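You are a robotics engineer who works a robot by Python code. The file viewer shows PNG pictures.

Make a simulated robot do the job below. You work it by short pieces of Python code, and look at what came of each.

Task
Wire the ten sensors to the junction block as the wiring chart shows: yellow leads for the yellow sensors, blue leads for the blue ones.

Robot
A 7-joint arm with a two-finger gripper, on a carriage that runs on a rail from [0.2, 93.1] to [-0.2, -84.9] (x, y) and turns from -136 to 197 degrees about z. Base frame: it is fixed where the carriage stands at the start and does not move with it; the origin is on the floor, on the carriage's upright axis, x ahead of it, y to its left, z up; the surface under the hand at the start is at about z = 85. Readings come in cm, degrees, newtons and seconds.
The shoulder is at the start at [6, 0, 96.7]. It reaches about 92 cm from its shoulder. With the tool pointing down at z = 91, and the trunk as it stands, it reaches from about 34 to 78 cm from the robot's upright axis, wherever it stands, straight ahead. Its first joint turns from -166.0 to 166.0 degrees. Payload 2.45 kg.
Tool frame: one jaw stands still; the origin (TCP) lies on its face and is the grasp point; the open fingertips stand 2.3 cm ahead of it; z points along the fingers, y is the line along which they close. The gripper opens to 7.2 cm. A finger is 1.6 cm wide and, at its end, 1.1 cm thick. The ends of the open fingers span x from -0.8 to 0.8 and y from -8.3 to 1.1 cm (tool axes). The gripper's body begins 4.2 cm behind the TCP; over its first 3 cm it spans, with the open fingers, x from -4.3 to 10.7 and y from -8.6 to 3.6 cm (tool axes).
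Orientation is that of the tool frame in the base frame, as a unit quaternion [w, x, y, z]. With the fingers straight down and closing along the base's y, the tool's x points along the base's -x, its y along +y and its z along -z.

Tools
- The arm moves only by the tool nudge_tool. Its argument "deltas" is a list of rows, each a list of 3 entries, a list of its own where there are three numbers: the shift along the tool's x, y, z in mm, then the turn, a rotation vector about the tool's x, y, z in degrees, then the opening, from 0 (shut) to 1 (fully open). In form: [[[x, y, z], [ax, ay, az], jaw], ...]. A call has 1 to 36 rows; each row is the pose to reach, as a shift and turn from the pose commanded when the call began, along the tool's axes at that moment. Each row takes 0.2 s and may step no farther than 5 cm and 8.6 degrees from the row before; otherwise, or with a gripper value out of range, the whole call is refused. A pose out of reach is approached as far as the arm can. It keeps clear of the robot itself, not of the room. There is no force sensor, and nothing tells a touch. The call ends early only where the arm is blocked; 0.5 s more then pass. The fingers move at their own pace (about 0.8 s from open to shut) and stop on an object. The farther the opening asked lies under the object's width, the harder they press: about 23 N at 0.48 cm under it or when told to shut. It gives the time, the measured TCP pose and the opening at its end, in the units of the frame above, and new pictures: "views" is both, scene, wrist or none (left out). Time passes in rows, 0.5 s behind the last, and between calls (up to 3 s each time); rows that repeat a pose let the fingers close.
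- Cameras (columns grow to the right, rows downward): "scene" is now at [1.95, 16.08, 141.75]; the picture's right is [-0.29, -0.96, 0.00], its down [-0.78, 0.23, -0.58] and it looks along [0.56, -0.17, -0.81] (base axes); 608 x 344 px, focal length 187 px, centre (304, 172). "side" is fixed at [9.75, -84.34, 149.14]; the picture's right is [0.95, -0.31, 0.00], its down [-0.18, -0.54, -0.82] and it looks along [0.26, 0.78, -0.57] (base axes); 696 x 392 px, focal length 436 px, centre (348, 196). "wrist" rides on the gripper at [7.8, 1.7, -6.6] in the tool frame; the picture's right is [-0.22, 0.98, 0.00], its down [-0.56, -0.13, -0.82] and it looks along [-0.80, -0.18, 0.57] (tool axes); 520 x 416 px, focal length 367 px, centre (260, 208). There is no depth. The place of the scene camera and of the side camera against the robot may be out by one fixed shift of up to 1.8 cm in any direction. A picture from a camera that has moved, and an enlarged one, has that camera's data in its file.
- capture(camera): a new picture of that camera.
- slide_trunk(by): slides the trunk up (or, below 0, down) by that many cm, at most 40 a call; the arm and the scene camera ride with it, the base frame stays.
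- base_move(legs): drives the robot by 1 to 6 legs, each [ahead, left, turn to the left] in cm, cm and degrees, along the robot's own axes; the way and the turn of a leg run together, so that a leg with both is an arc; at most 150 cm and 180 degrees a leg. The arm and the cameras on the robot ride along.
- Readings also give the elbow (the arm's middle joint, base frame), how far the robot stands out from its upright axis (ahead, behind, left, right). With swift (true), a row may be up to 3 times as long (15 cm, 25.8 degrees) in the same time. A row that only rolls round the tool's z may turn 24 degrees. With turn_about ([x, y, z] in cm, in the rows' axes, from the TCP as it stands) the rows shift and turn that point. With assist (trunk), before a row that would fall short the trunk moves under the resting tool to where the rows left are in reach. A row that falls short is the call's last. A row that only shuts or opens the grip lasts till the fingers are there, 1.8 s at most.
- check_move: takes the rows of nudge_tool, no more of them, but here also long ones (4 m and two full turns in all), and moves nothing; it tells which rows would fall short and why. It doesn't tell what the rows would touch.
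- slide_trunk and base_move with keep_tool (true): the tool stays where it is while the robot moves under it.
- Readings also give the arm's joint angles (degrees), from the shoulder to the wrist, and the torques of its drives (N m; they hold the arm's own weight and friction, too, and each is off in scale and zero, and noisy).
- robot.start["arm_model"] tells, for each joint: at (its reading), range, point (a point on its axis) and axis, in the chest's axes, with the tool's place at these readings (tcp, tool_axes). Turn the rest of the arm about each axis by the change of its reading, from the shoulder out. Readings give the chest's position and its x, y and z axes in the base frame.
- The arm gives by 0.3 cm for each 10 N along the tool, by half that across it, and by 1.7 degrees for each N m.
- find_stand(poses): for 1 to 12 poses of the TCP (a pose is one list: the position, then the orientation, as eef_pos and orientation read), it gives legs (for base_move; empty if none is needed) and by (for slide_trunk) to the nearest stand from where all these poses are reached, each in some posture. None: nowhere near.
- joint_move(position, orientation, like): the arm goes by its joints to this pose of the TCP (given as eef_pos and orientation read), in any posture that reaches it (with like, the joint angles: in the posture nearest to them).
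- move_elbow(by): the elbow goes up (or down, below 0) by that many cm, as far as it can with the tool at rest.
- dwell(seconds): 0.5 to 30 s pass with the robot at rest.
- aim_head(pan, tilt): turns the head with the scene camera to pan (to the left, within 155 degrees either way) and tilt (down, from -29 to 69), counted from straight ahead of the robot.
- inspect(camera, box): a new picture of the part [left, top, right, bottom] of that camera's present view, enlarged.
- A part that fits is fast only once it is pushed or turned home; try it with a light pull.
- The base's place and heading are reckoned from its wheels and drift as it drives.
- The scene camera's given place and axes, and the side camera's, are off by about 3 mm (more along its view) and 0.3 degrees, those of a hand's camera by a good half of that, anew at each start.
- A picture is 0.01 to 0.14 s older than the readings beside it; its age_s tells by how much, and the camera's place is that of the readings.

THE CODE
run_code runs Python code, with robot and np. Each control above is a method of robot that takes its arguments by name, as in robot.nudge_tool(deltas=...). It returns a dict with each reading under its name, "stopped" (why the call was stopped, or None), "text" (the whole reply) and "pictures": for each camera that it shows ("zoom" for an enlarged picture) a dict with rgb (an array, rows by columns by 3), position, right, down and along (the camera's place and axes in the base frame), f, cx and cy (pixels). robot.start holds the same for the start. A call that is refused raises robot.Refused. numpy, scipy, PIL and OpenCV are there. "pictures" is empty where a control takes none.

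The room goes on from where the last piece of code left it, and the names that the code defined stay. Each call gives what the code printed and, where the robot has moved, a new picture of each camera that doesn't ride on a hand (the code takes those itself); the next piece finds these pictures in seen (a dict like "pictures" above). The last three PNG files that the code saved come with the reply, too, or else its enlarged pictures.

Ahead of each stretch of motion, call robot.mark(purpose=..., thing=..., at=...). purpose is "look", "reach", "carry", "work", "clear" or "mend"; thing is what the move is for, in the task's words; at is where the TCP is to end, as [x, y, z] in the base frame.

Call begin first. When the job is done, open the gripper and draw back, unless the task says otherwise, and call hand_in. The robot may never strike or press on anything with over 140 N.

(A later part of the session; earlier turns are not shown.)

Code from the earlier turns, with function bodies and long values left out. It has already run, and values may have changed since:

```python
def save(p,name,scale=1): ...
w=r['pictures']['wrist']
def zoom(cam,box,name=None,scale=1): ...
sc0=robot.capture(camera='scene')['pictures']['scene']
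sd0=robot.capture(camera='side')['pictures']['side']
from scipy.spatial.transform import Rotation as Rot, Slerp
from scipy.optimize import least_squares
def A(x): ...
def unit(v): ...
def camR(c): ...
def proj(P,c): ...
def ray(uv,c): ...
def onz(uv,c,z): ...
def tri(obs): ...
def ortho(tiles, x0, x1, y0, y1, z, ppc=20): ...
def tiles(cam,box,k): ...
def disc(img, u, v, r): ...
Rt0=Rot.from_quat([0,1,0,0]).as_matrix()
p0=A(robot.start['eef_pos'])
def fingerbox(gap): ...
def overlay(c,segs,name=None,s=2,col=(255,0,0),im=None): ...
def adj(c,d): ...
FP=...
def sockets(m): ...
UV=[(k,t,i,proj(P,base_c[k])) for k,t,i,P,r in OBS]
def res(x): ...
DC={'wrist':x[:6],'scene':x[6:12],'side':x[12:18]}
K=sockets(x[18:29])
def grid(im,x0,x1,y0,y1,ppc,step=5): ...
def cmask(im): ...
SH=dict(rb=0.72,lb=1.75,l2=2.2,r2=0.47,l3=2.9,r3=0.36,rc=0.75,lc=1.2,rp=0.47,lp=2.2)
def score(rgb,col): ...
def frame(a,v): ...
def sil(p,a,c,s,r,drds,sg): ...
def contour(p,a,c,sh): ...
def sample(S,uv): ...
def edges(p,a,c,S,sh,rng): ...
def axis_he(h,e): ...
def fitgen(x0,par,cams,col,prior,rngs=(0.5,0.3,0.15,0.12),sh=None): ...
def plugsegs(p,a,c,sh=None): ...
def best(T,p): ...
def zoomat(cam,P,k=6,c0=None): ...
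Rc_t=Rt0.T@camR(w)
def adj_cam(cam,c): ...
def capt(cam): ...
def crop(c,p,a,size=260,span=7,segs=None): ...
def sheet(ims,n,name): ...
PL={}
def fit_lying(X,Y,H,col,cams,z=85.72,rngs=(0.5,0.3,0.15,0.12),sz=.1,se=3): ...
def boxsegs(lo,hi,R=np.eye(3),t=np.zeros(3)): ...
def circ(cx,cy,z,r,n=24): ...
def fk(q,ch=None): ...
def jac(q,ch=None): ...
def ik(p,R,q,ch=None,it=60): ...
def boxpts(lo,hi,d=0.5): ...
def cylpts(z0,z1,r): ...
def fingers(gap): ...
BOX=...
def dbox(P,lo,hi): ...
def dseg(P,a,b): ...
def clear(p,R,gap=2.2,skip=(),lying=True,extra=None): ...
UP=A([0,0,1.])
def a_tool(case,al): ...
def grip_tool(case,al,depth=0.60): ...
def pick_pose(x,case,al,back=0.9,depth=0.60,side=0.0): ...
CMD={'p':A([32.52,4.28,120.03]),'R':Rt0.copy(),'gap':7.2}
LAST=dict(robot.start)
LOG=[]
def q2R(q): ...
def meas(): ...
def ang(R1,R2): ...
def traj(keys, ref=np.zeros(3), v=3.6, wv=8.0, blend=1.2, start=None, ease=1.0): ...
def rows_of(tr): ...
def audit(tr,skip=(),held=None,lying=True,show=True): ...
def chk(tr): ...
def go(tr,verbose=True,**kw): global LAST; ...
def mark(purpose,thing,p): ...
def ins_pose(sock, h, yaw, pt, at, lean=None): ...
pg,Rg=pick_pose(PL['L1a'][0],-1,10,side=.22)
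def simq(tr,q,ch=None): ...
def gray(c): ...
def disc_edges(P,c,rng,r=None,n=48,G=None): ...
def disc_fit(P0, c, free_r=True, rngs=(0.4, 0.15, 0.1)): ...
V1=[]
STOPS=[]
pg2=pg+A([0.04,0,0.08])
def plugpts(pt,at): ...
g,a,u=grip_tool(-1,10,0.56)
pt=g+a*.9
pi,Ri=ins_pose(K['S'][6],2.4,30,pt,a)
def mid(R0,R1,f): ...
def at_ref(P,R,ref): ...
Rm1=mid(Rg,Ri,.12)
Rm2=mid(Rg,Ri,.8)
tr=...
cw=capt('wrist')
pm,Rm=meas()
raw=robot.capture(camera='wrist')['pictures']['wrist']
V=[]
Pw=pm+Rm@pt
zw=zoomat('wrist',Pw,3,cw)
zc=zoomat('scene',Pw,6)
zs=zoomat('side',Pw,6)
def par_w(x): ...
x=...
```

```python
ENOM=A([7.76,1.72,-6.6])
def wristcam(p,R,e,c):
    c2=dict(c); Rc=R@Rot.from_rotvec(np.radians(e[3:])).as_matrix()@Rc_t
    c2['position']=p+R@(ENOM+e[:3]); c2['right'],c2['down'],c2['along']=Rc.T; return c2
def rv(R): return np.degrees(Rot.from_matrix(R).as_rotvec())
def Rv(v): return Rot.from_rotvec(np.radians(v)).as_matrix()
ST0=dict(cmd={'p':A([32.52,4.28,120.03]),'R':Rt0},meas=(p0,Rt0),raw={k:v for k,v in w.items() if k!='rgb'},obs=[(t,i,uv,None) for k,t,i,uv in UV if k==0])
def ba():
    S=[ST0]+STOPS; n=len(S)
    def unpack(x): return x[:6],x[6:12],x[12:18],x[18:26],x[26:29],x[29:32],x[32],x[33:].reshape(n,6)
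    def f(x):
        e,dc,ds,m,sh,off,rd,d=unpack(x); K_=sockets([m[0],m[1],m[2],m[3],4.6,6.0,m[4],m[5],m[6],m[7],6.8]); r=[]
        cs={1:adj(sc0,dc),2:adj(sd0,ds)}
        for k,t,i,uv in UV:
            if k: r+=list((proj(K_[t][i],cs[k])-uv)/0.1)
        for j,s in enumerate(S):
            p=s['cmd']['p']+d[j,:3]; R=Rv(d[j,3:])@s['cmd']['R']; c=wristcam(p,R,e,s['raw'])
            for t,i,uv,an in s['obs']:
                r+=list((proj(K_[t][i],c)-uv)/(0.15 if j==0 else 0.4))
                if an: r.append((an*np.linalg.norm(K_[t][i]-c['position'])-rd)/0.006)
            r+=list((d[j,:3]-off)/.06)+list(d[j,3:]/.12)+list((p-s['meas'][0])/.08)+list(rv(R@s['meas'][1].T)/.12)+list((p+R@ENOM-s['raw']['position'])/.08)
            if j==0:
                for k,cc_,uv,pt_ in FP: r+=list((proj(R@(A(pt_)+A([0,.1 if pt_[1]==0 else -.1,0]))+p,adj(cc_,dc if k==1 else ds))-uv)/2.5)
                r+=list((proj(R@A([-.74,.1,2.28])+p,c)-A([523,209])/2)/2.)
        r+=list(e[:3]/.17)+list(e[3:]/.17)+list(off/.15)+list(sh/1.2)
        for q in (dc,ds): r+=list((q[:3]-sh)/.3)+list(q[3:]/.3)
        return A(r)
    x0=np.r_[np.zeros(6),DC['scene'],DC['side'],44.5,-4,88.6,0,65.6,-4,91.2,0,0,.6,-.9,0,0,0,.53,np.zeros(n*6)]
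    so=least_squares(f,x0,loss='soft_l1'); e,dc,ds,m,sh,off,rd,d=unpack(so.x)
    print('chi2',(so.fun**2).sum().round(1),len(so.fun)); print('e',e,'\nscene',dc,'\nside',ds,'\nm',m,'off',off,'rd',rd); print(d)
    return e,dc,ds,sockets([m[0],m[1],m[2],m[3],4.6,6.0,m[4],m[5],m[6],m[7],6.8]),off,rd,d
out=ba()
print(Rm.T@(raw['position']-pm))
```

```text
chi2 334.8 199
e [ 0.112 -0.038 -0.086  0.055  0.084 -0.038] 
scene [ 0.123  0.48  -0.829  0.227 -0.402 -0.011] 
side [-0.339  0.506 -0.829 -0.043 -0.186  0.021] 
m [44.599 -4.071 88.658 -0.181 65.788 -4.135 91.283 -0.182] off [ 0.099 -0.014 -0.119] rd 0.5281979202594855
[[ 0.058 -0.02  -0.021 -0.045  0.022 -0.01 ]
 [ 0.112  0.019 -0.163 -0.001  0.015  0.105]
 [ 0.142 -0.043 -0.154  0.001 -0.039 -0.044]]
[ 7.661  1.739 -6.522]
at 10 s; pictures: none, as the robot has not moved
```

```python
EW,DC['scene'],DC['side'],K,off,RD,dd=out
offc=A([0.11,-0.02,-0.14]); CMD['p']=CMD['p']+offc
for s in [ST0]+STOPS: s['cmd']={'p':s['cmd']['p']+offc,'R':s['cmd']['R']}
for n in PL: PL[n][0][:3]+=A([0.12,-0.07,0.04])
ZP=85.76
for i,s in enumerate(K['S']): BOX['S%d'%i]=(s+A([-2.0,-1.5,-6.2]),s+A([1.6,1.5,0.05]))
BOX['block']=((38.1,-15.9,85),(50.8,7.8,88.7)); BOX['rail']=((63.0,-38.4,85),(63.4,30.3,87.65))
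CUR={}
def here():
    # best estimate of the tool pose: mean of command, reading and the hand camera's reading
    pm,Rm=meas(); rw=robot.capture(camera='wrist')['pictures']['wrist']; p2=rw['position']-CMD['R']@ENOM
    pr=(pm+p2)/2; far=np.linalg.norm(pr-CMD['p'])>0.3 or ang(Rm,CMD['R'])>0.6
    CUR.update(p=pr if far else (CMD['p']+pr)/2,R=Rm if far else mid(CMD['R'],Rm,.5),raw=rw,pr=pr); return CUR['p'],CUR['R']
def adj_cam(cam,c):
    return adj(c,DC[cam]) if cam!='wrist' else wristcam(CUR['p'],CUR['R'],EW,c)
def hidden(P,c,p,R,gap):
    # points whose sight line passes a finger or the gripper body
    o=(c['position']-p)@R; D=(P-p)@R-o; h=np.zeros(len(P),bool)
    for lo,hi in (((-.82,.02,-4.2),(.82,1.3,2.36)),((-.82,-gap-1.3,-4.2),(.82,-gap-.02,2.36)),((-2.1,-8,-7.4),(2.1,2.7,-4.1)),((-4.4,-3.6,-24),(3.6,3.6,-7.4))):
        with np.errstate(divide='ignore',invalid='ignore'): t0=(A(lo)-o)/D; t1=(A(hi)-o)/D
        a_=np.minimum(t0,t1).max(1); b_=np.maximum(t0,t1).min(1); h|=(a_<b_)&(a_<0.995)&(b_>0)
    return h
_edges=edges
def edges(p,a,c,S,sh,rng):
    e,n,ok,ppc=_edges(p,a,c,S,sh,rng); P,N,kind=contour(p,a,c,sh)
    ok&=~hidden(P,c,CUR['p'],CUR['R'],LAST['finger_gap'])&~hidden(P+.05*N,c,CUR['p'],CUR['R'],LAST['finger_gap'])
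    va=abs(unit(c['position']-p)@a)
    if va>0.6: ok[[12,13,14,31,32,33]]=False
    return e,n,ok,ppc
ph,Rh=here(); cw=capt('wrist')
def localize(cands,k=4,verbose=True):
    # shift of the hand camera that brings the visible sockets onto the socket map
    cw=capt('wrist'); O=[]
    for t,i in cands:
        u,v=proj(K[t][i],cw)
        if (K[t][i]-cw['position'])@cw['along']<3 or not(8<u<512 and 8<v<408): continue
        dist=np.linalg.norm(K[t][i]-cw['position']); c=zoomat('wrist',K[t][i],min(6,max(2,dist/3.2)),cw); f=disc_fit(K[t][i],c)
        if f is None: continue
        if verbose: print('  ',t,i,(f[0]-K[t][i])[:2],round(f[1],3),f[2])
        if f[2]>=36 and abs(f[1]-RD)<.06: O.append((t,i,proj(f[0],cw),f[1]/np.linalg.norm(f[0]-cw['position']),c,f))
    def f(d):
        c=adj(cw,d); r=list(d[:3]/.15)+list(d[3:]/.12)
        for t,i,uv,an,_,_2 in O: r+=list((proj(K[t][i],c)-uv)/.3)+[(an*np.linalg.norm(K[t][i]-c['position'])-RD)/.008]
        return A(r)
    so=least_squares(f,np.zeros(6),loss='soft_l1')
    if verbose: print('  shift',so.x,'n',len(O),'chi2',(so.fun**2).sum().round(1))
    return so.x,O
d,O=localize([('S',4),('S',5),('S',7)])
CUR['p']=CUR['p']+d[:3]+CUR['R']@ENOM-Rv(d[3:])@CUR['R']@ENOM; CUR['R']=Rv(d[3:])@CUR['R']; cw=capt('wrist')
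Pw=CUR['p']+CUR['R']@pt
zw=zoomat('wrist',Pw,3,cw); zc=zoomat('scene',Pw,6); zs=zoomat('side',Pw,6)
for cams in ([zw],[zw,zc,zs]):
    x,nn,md=fitgen(np.r_[Pw,0,0],par_w,cams,'y',lambda x:np.r_[(x[:3]-Pw)/.3,x[3:]/.06],rngs=(.3,.2,.12,.1)); P_,a_,_=par_w(x)
    print(x,nn,md,'tool',CUR['R'].T@(P_-CUR['p']),CUR['R'].T@a_,'tip-socket',P_+2.2*a_-K['S'][6])
print(pt,a,CUR['p']-CMD['p'])
overlay(zw,plugsegs(P_,a_,zw)+list(circ(*K['S'][6],RD)),'a.png');overlay(zc,plugsegs(P_,a_,zc)+list(circ(*K['S'][6],.5)),'b.png'); overlay(zs,plugsegs(P_,a_,zs),'c.png')
```

```text
S 4 [-0.001  0.018] 0.531 48
   S 5 [0.002 0.009] 0.53 48
   S 7 [0.004 0.004] 0.529 48
  shift [-0.001 -0.002 -0.006 -0.006  0.001 -0.014] n 3 chi2 0.2
[ 65.565 -14.45   94.801   0.015   0.021] [28] 0.47432892185701314 tool [-0.79  -0.64   1.751] [-0.981 -0.011  0.196] tip-socket [-0.158 -0.068  1.319]
[ 65.585 -14.413  94.734   0.002   0.012] [28, 22, 22] 0.2739357721276731 tool [-0.85  -0.662  1.797] [-0.984 -0.009  0.18 ] tip-socket [-0.167 -0.052  1.252]
[-0.886 -0.7    2.025] [-0.985  0.     0.174] [ 0.031 -0.023 -0.014]
at 10 s; pictures: a.png, b.png, c.png
```

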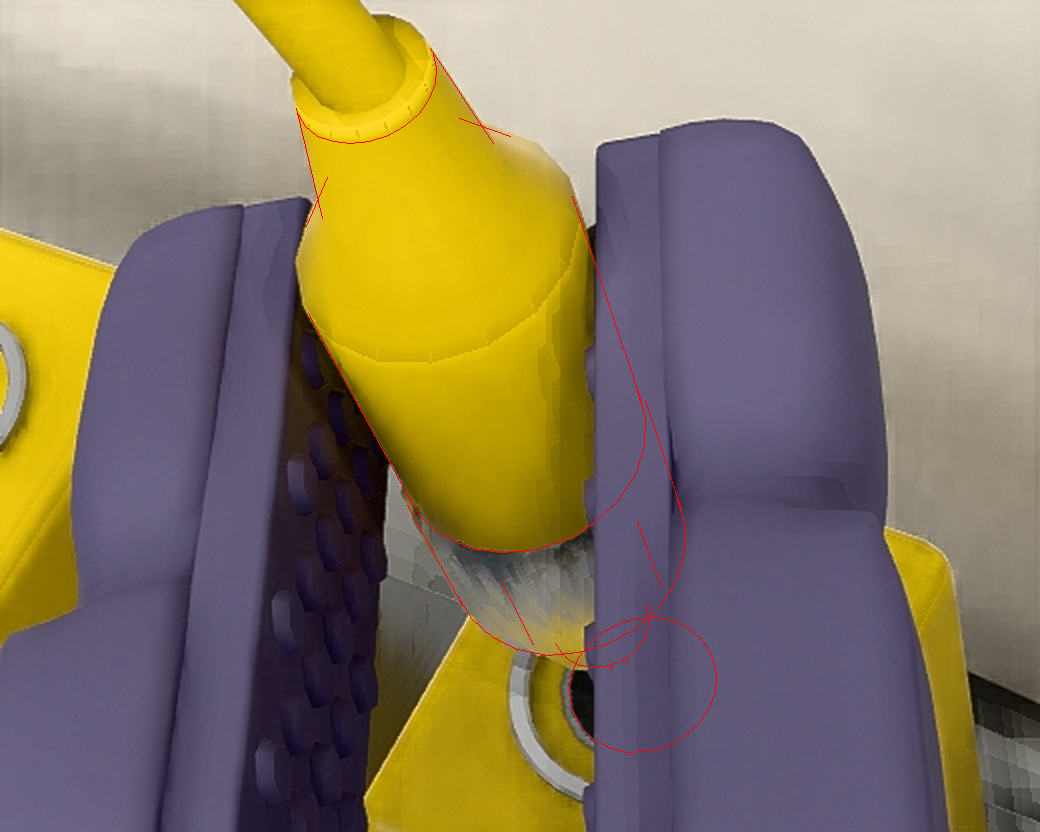

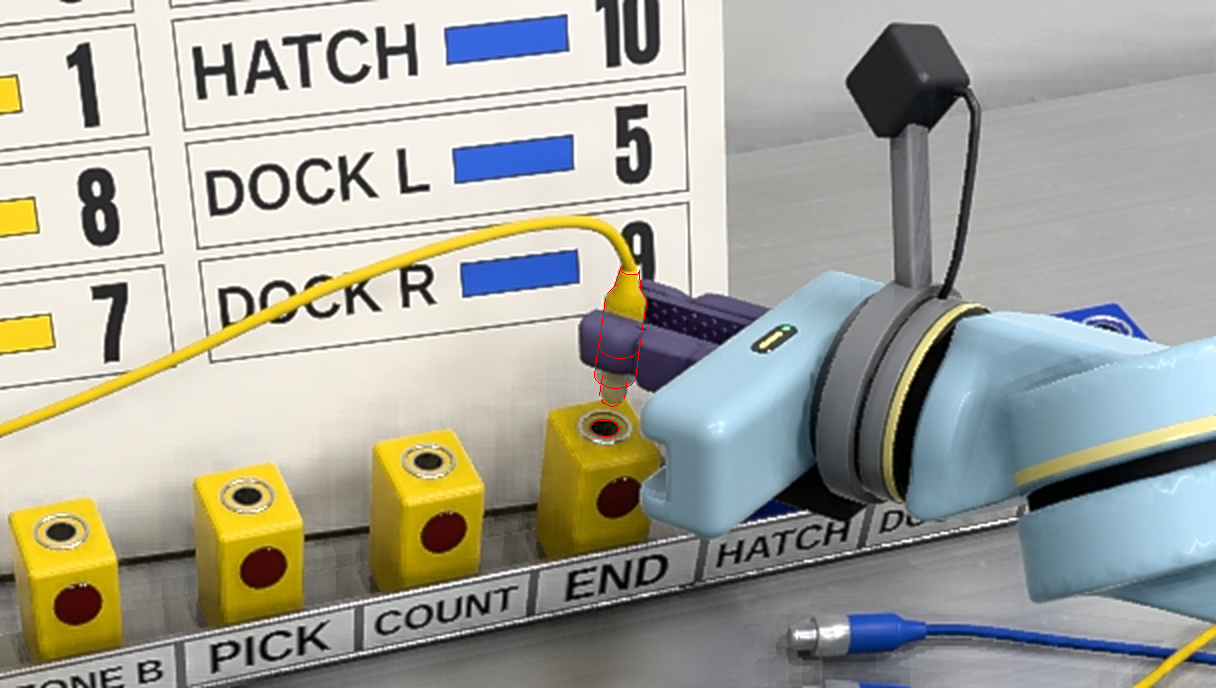

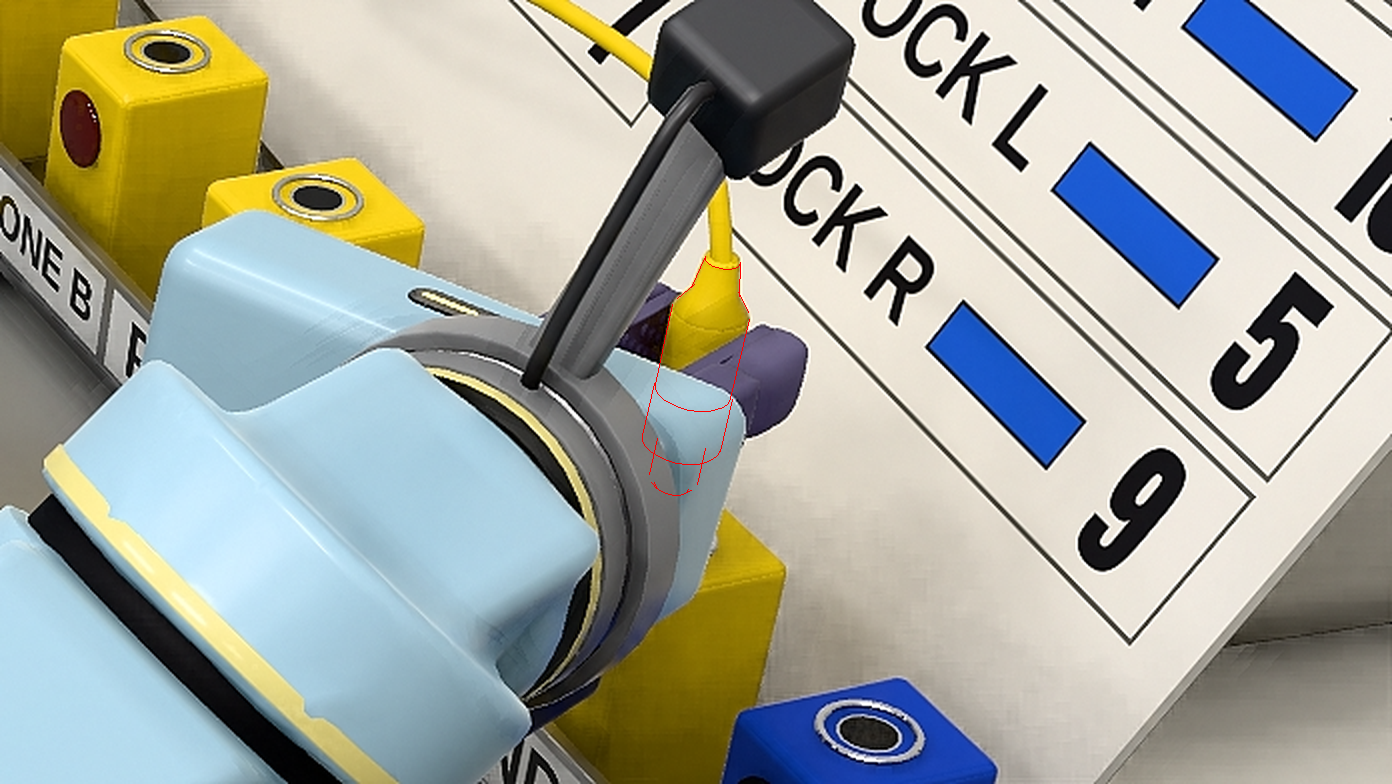

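```python
PT=CUR['R'].T@(P_-CUR['p']); AT=CUR['R'].T@a_
dl=-(P_+2.2*a_-K['S'][6]); pc=CMD['p'].copy(); Rc=CMD['R'].copy()
pA=pc+A([dl[0],dl[1],dl[2]+0.4]); pB=pc+dl+A([0,0,-1.0])
mark('work','push the plug into sensor END',pB)
tr=traj([(pA,Rc,0,.5),(pB,Rc,0,.35)],blend=.6)
go(tr)
def look_in(sock,col,cands,names=('a.png','b.png','c.png'),cams=('wrist','scene','side'),fitc=(0,1,2)):
    here(); d,O=localize(cands,verbose=False)
    CUR['p']=CUR['p']+d[:3]+CUR['R']@ENOM-Rv(d[3:])@CUR['R']@ENOM; CUR['R']=Rv(d[3:])@CUR['R']
    Pw=CUR['p']+CUR['R']@PT; a0=CUR['R']@AT; Z=[zoomat(c,Pw-UP*.5,2.6 if c=='wrist' else 6) for c in cams]
    x,nn,md=fitgen(np.r_[Pw,-a0[:2]/a0[2]],par_w,[Z[i] for i in fitc],col,lambda x:np.r_[(x[:3]-Pw)/.3,(x[3:]+a0[:2]/a0[2])/.06],rngs=(.3,.2,.12,.1)); P_,a_,_=par_w(x)
    print('n sockets',len(O),'true-cmd',CUR['p']-CMD['p'],'edges',nn,round(md,2),'in hand moved',CUR['R'].T@(P_-CUR['p'])-PT,'tilt',np.degrees(x[3:]),'collar-socket',P_+1.2*a_-sock)
    for z,n in zip(Z,names): overlay(z,plugsegs(P_,a_,z)+list(circ(*sock,RD)),n)
    return P_,a_
look_in(K['S'][6],'y',[('S',4),('S',5),('S',7)])
```

```text
t 11.7 err [-0.04 -0.09  0.42] [ 0.07 -0.32 -0.04] gap 1.39 q [75.5, 82.0, 83.0, 107.8, 31.2, -1.9, 65.4] tau [-1.25, -19.02, 7.59, -0.16, 0.05, 0.06, 0.09]
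n sockets 3 true-cmd [0.021 0.029 0.495] edges [28, 22, 24] 0.28 in hand moved [ 0.011  0.005 -0.006] tilt [0.482 0.752] collar-socket [0.002 0.036 0.528]
at 13 s; pictures: scene, side, a.png, b.png, c.png
```

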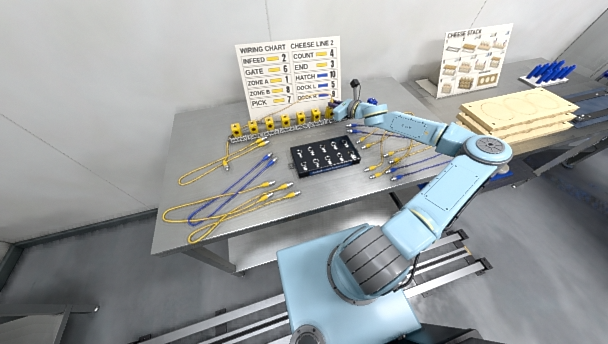

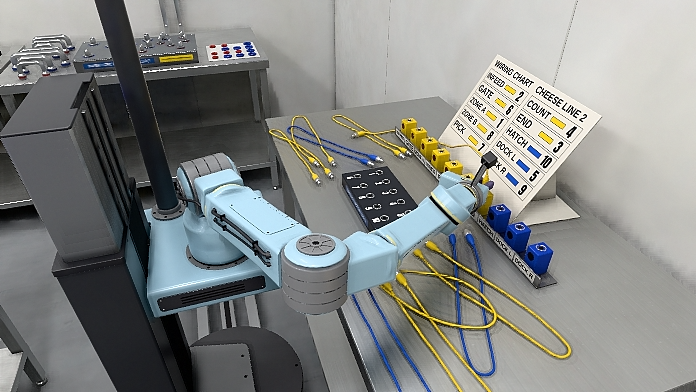

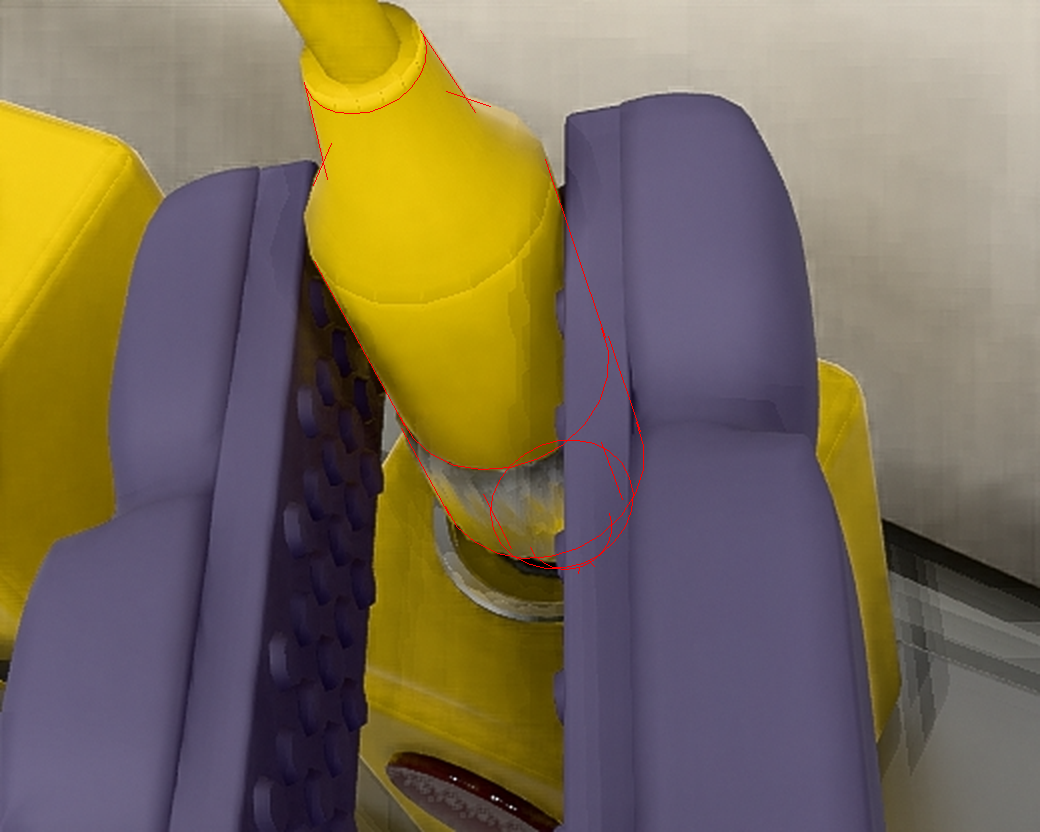

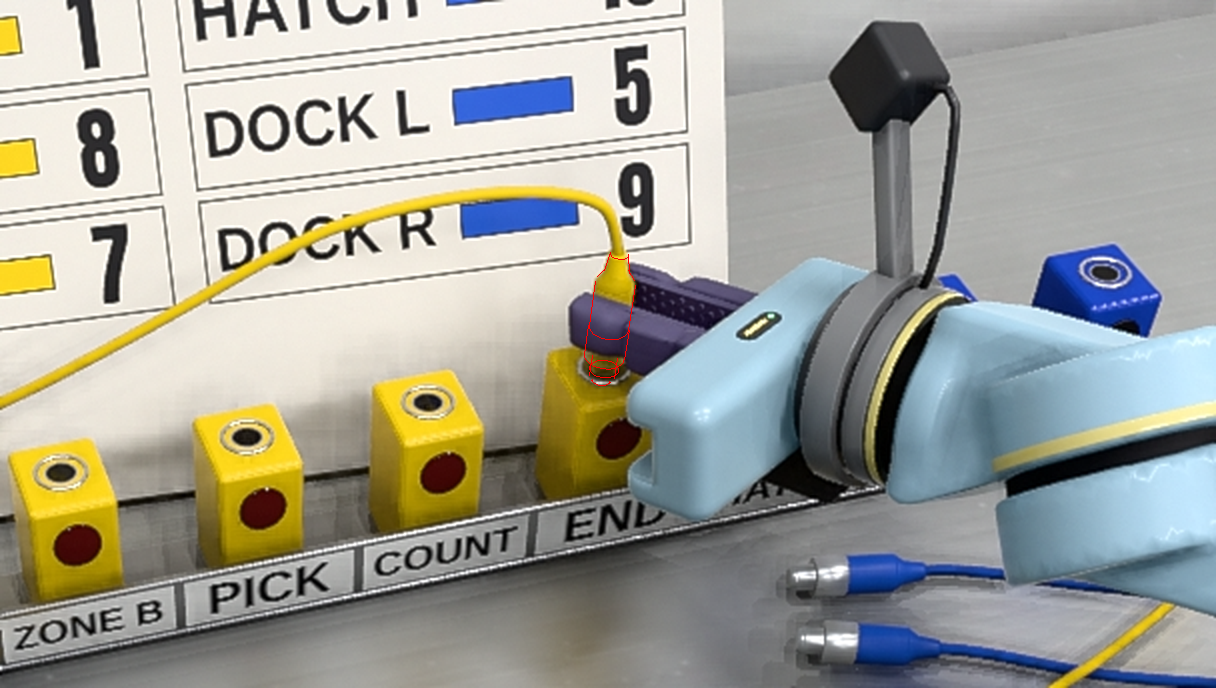

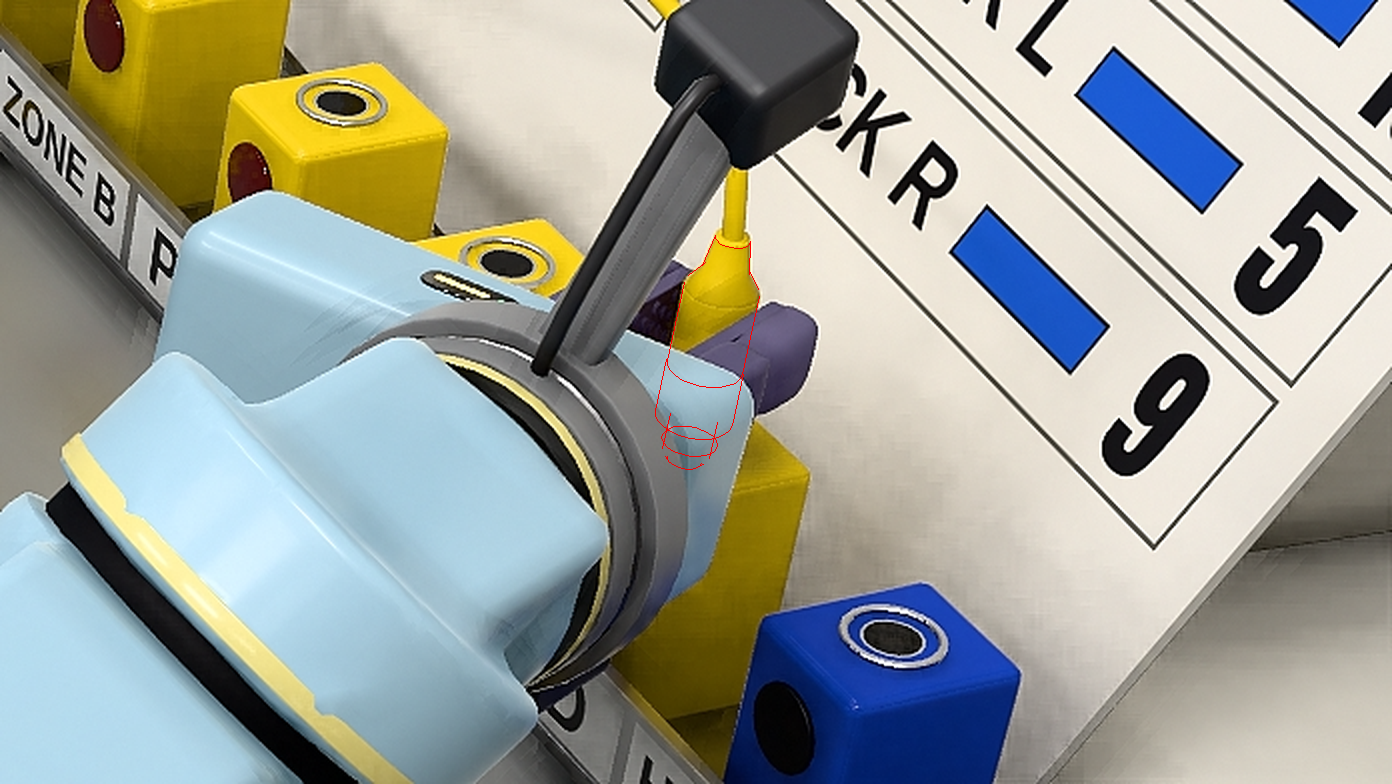

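```python
def force(i0,i1=-1):
    a_,b_=LOG[i0][1],LOG[i1][1]; dt=A(b_['joint torques'])-A(a_['joint torques']); p,R,J,_=jac(A(b_['joint angles']))
    tip=p+R@(PT+AT*2); Jv=np.cross(fk(A(b_['joint angles']))[3],tip-_)/100
    W_=1/A([.5,.5,.4,.3,.1,.1,.1]); F=np.linalg.lstsq(Jv*W_[:,None],-dt*W_,rcond=None)[0]; return F,(Jv@F+dt)
print(force(-2)); print(LAST['text'])
```

```text
(array([ 0.904, -1.997,  7.458]), array([ 0.024, -0.069,  0.211,  0.276, -0.054, -0.08 , -0.022]))
clock: 11.7
eef_pos: [64.6, -15.81, 94.06]
orientation: [-0.166, 0.738, 0.198, 0.623]
finger_gap: 1.39
joint angles: [75.5, 82.0, 83.0, 107.8, 31.2, -1.9, 65.4]
joint torques: [-1.25, -19.02, 7.59, -0.16, 0.05, 0.06, 0.09]
elbow: [19.69, -37.93, 101.94]
joints allow a turn about the tool's z of: [160.0, -360.0]
trunk travel left (down, up): [-45.0, 14.0]
robot x, y, heading: [-0.19, -0.13, 0.0]
stands out: [67.2, 22.8, 114.1, 106.0]
chest position: [-0.02, -0.06, 96.72]
chest axes: [[1.0, -0.0001, 0.0004], [0.0001, 1.0, 0.0], [-0.0004, 0.0, 1.0]]
head pan, tilt: [-16.7, 54.6]
at 13 s; pictures: none, as the robot has not moved
```

```python
go(traj([(CMD['p']-UP*0.6,Rc,0,.3)],blend=.5)); print(force(-3))
look_in(K['S'][6],'y',[('S',4),('S',5),('S',7)],names=('a.png','b.png'))
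```

```text
t 13.7 err [-0.08 -0.02  0.5 ] [ 0.17 -0.72 -0.21] gap 1.39 q [75.6, 83.3, 83.2, 107.9, 30.7, -2.3, 65.0] tau [-1.09, -17.97, 5.41, 0.84, 0.11, 0.1, 0.1]
(array([ 3.985, -2.446, 10.916]), array([ 0.013, -0.091,  0.137,  0.222, -0.063, -0.056, -0.04 ]))
n sockets 3 true-cmd [-0.006  0.026  0.583] edges [27, 22, 25] 0.25 in hand moved [ 0.007 -0.005  0.   ] tilt [0.777 1.026] collar-socket [-0.009  0.05   0.022]
at 14 s; pictures: scene, side, a.png, b.png
```

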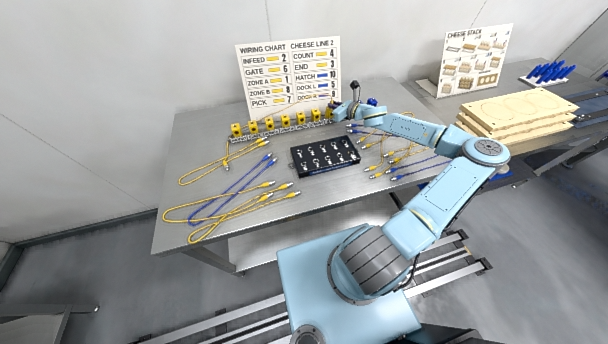

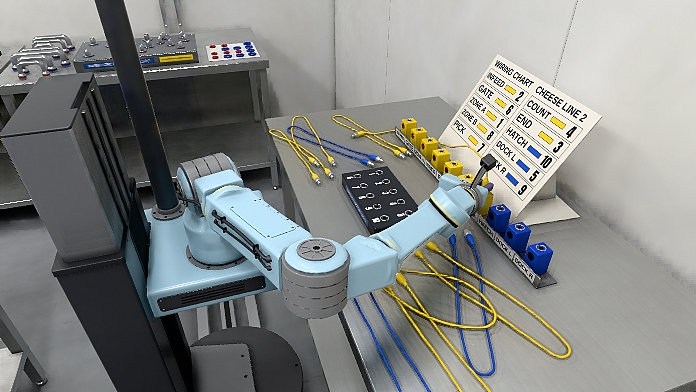

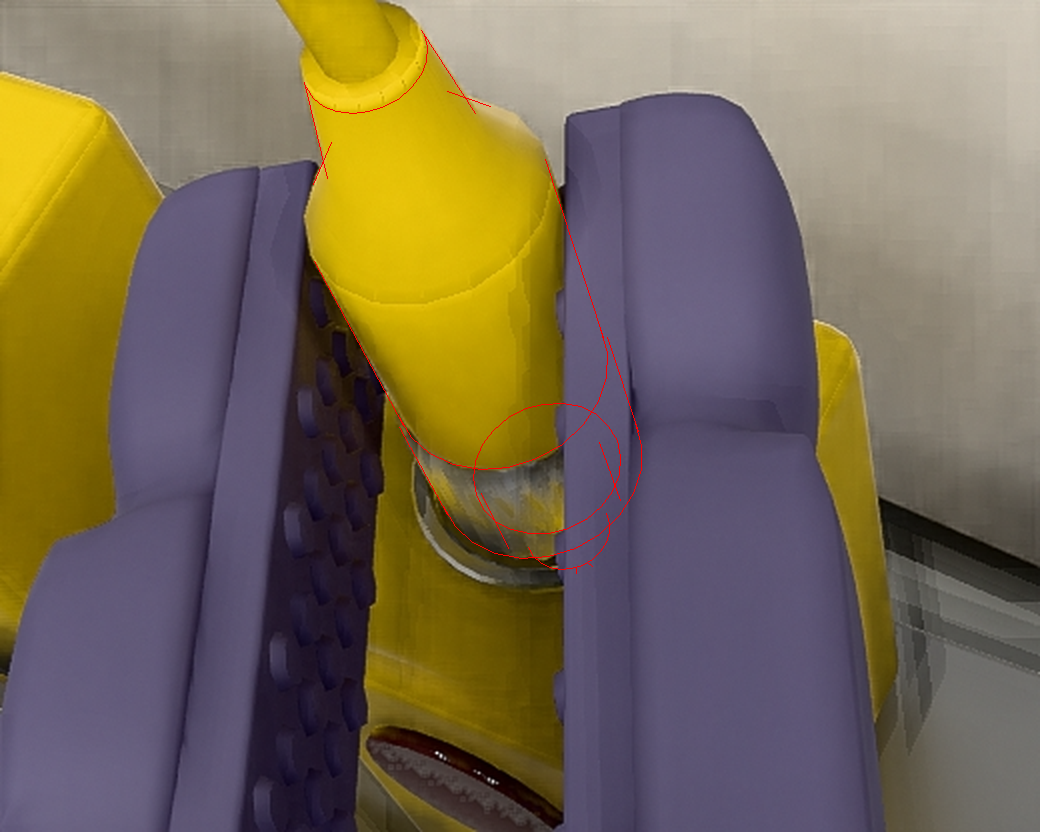

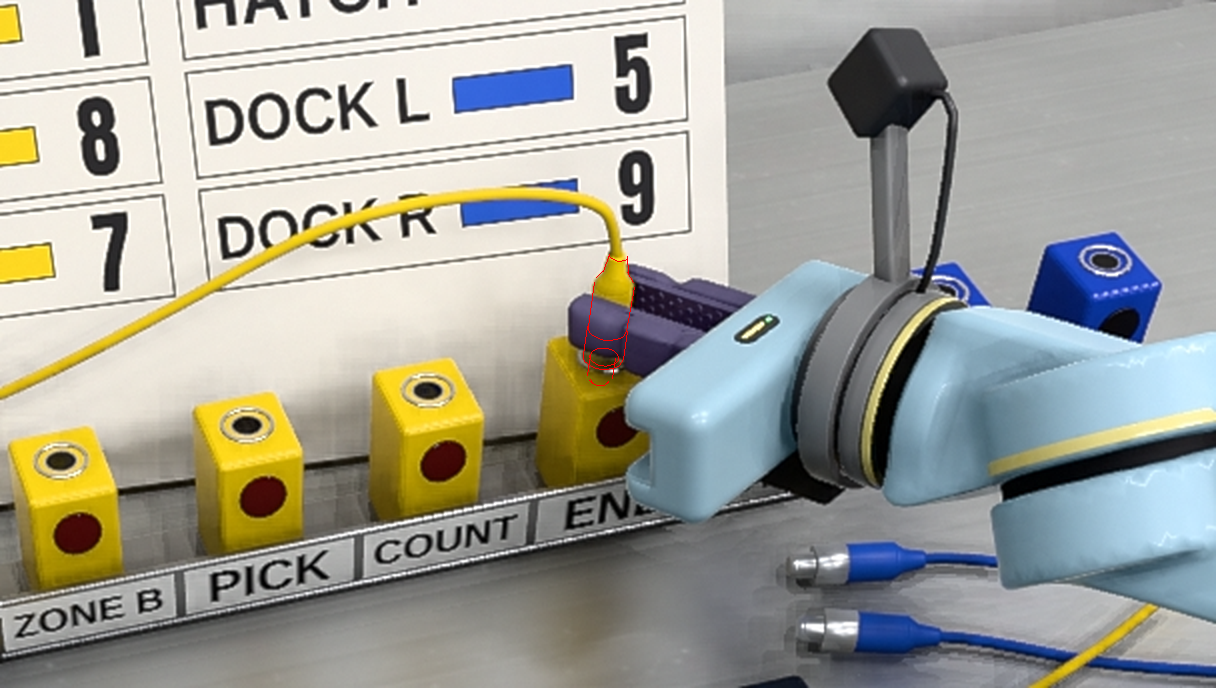

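```python
go(traj([(CMD['p']-UP*0.35,Rc,0,.3)],blend=.4)); print(force(-4))
look_in(K['S'][6],'y',[('S',4),('S',5),('S',7)],names=('a.png',))
```

```text
t 14.2 err [-0.09 -0.03  0.84] [ 0.17 -0.81 -0.39] gap 1.39 q [75.6, 83.7, 83.4, 107.9, 30.5, -2.4, 64.8] tau [-1.32, -15.68, 0.88, 1.75, 0.06, -0.38, 0.02]
(array([ 4.906, -3.036, 19.211]), array([ 0.006, -0.228,  0.127,  0.316, -0.145, -0.063, -0.092]))
n sockets 3 true-cmd [-0.015  0.03   0.891] edges [27, 22, 25] 0.3 in hand moved [ 0.008  0.007 -0.015] tilt [0.796 0.779] collar-socket [-0.022  0.03  -0.016]
at 14 s; pictures: scene, side, a.png
```

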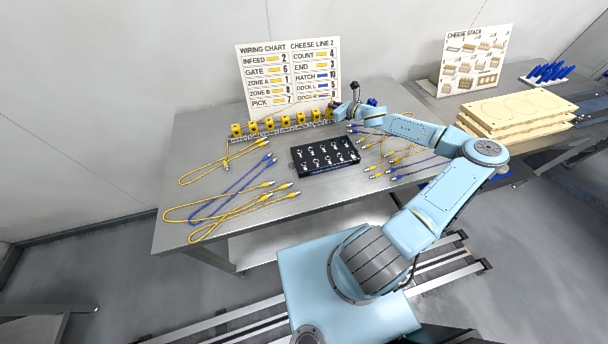

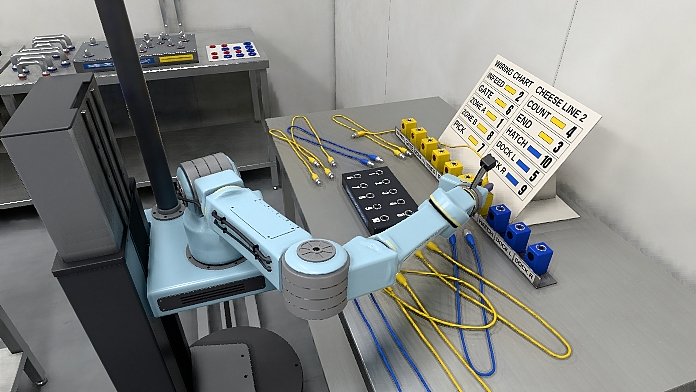

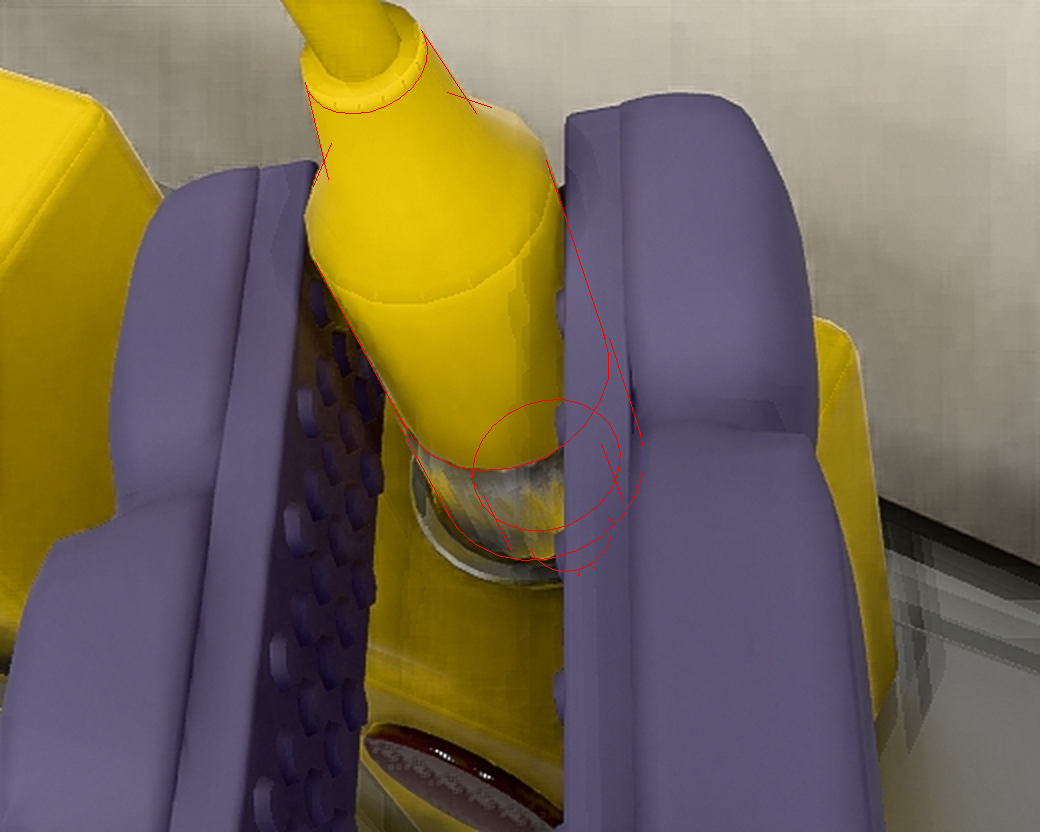

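```python
go(traj([(CMD['p']+UP*1.22,Rc,0,.6)],blend=.4)); print(force(-5))
look_in(K['S'][6],'y',[('S',4),('S',5),('S',7)],names=('a.png',))
zoom('scene',[215,95,350,171],'b.png',2); zoom('side',[320,100,494,198],'c.png',2)
```

```text
t 15.2 err [ 0.11  0.06 -0.03] [-0.49  0.2  -0.1 ] gap 1.39 q [75.5, 81.6, 82.6, 107.9, 31.4, -2.1, 65.4] tau [-1.3, -23.71, 16.65, -0.55, 0.13, 1.57, 0.26]
(array([ 2.695, -2.541, -9.644]), array([ 0.04 ,  0.101,  0.173,  0.163, -0.04 , -0.048, -0.002]))
n sockets 3 true-cmd [ 0.048  0.046 -0.121] edges [27, 22, 23] 0.34 in hand moved [ 0.023  0.017 -0.013] tilt [0.264 0.262] collar-socket [0.017 0.023 0.178]
at 15 s; pictures: scene, side, a.png, b.png, c.png
```

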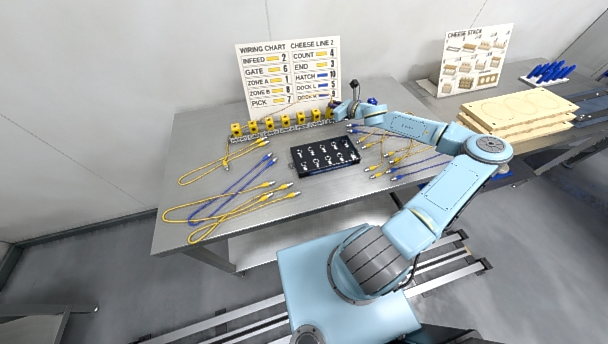

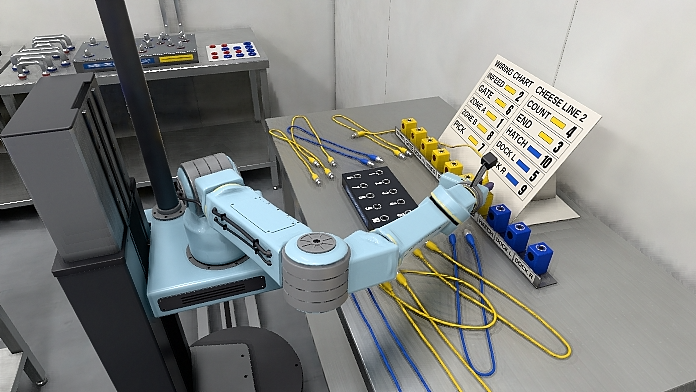

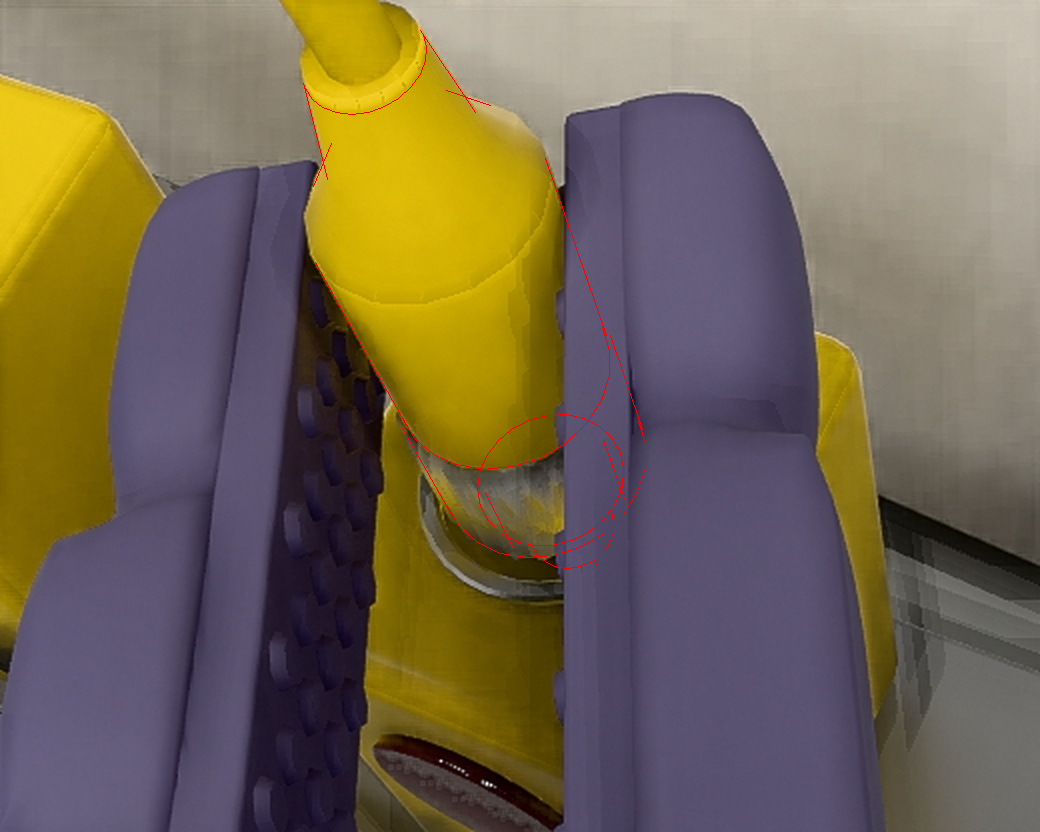

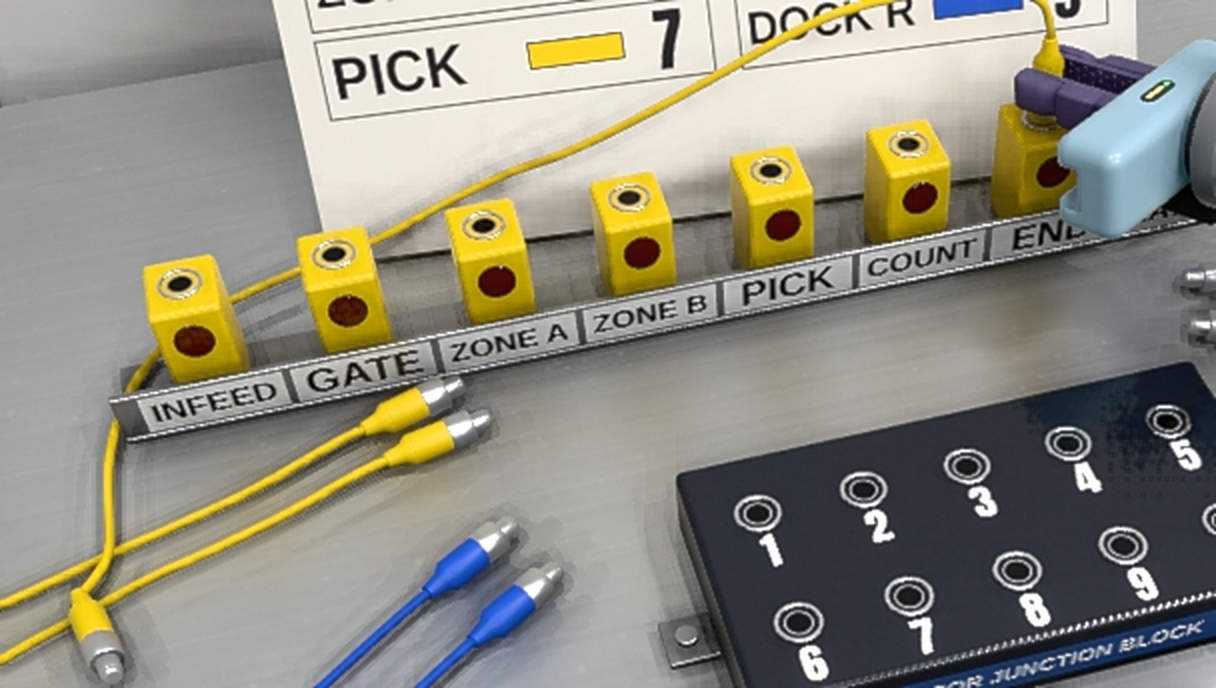

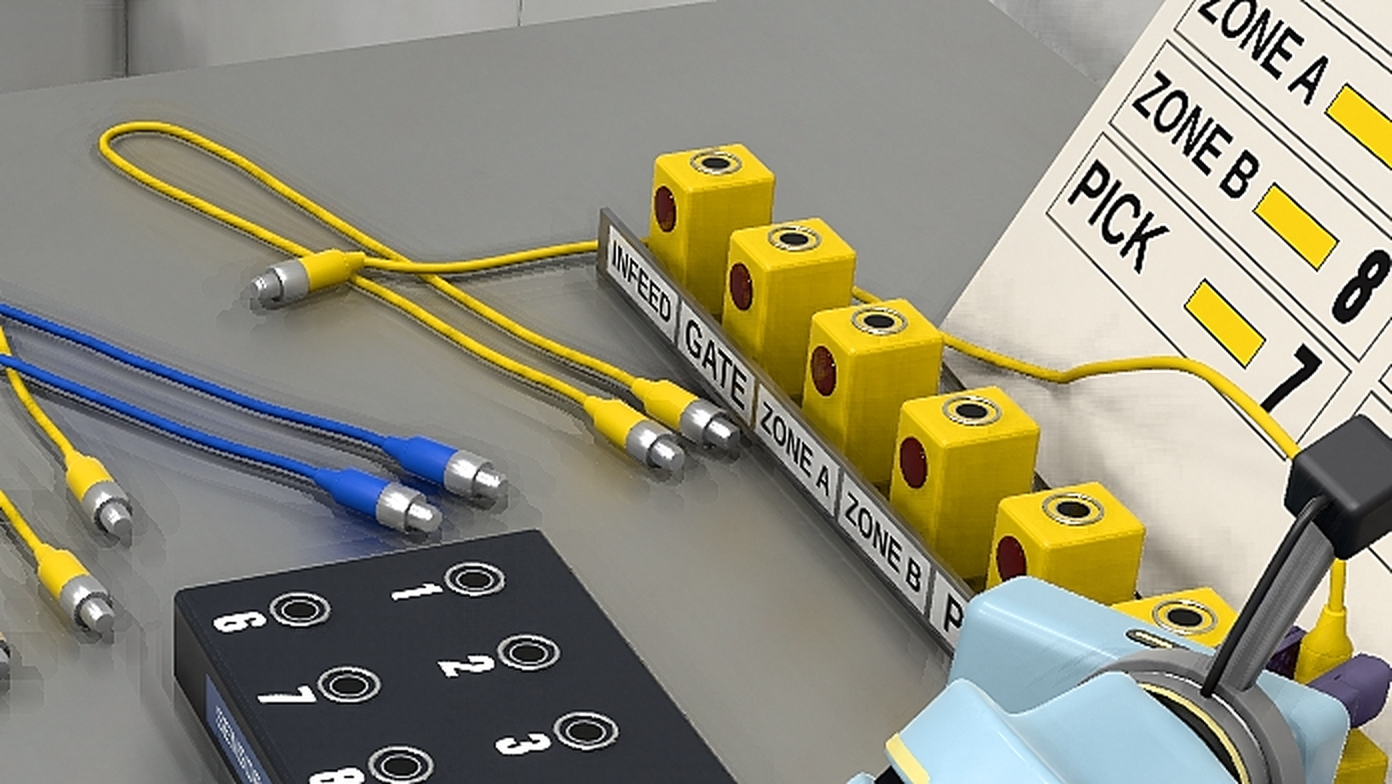

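```python
go(traj([(CMD['p']-UP*0.3,Rc,0,.3)],blend=.3)); print(force(-6))
look_in(K['S'][6],'y',[('S',4),('S',5),('S',7)],names=())
```

```text
t 15.9 err [0.09 0.04 0.3 ] [-0.21 -0.23 -0.11] gap 1.39 q [75.6, 82.1, 82.8, 107.9, 31.2, -2.0, 65.2] tau [-0.71, -20.97, 11.47, -0.13, 0.1, 0.84, 0.17]
(array([ 3.623, -1.797, -0.276]), array([ 0.053,  0.17 ,  0.169,  0.146, -0.055, -0.035, -0.024]))
n sockets 3 true-cmd [0.035 0.038 0.257] edges [27, 22, 23] 0.32 in hand moved [ 0.02   0.005 -0.008] tilt [0.324 0.611] collar-socket [0.007 0.039 0.26 ]
at 16 s; pictures: scene, side, 240_zoom.png, 242_zoom.png, 244_zoom.png
```

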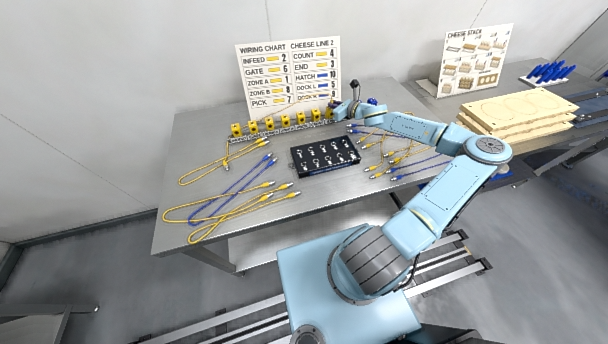

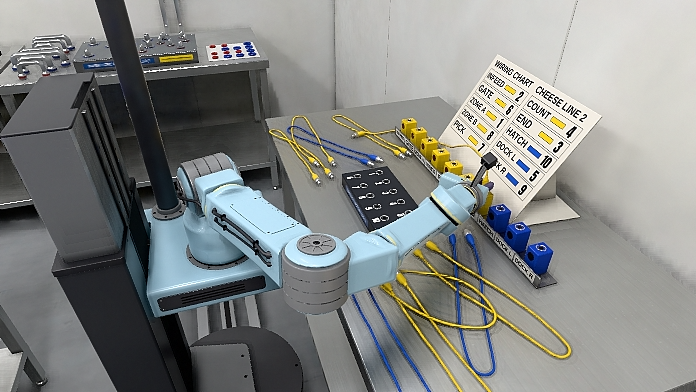

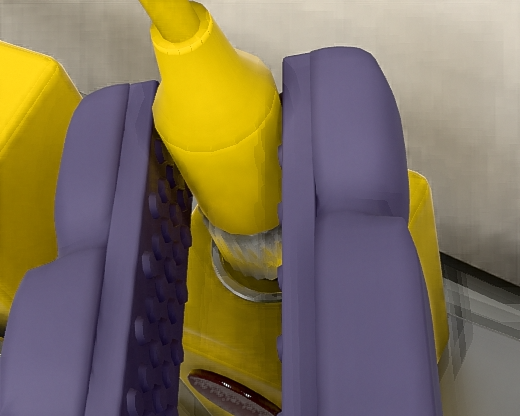

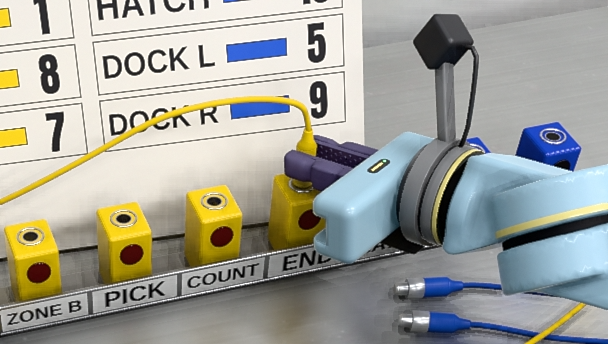

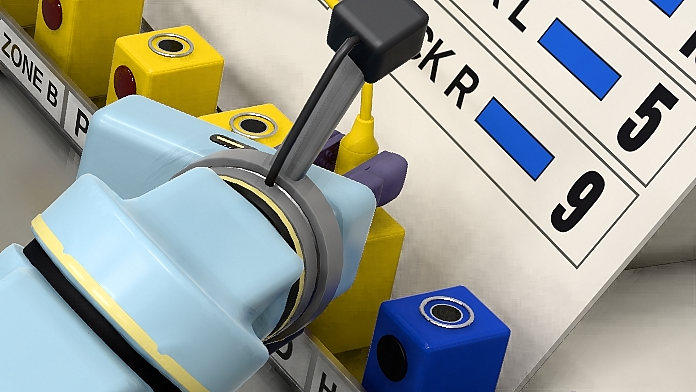

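```python
seat=CMD['p']+UP*(0.257-0.26)   # commanded pose whose nominal collar height is zero
go([(seat-UP*.35,Rc,0),(seat-UP*.7,Rc,0),(seat-UP*.9,Rc,0),(seat-UP*.9,Rc,0),(seat-UP*.45,Rc,0),(seat-UP*.08,Rc,0)]); print(force(-7))
look_in(K['S'][6],'y',[('S',4),('S',5),('S',7)],names=('a.png',))
```

```text
t 17.4 err [-0.06 -0.03  0.05] [-0.1   0.06  0.05] gap 1.39 q [75.5, 82.0, 82.5, 107.8, 31.3, -1.8, 65.1] tau [-0.87, -23.63, 15.22, -1.66, 0.21, 1.12, 0.25]
(array([ 0.954, -1.205, -7.509]), array([-0.078, -0.335, -0.111, -0.046,  0.099, -0.013,  0.057]))
n sockets 3 true-cmd [0.038 0.033 0.067] edges [27, 22, 24] 0.32 in hand moved [ 0.007 -0.01  -0.   ] tilt [-0.117  0.762] collar-socket [-0.006  0.055 -0.028]
at 17 s; pictures: scene, side, a.png
```

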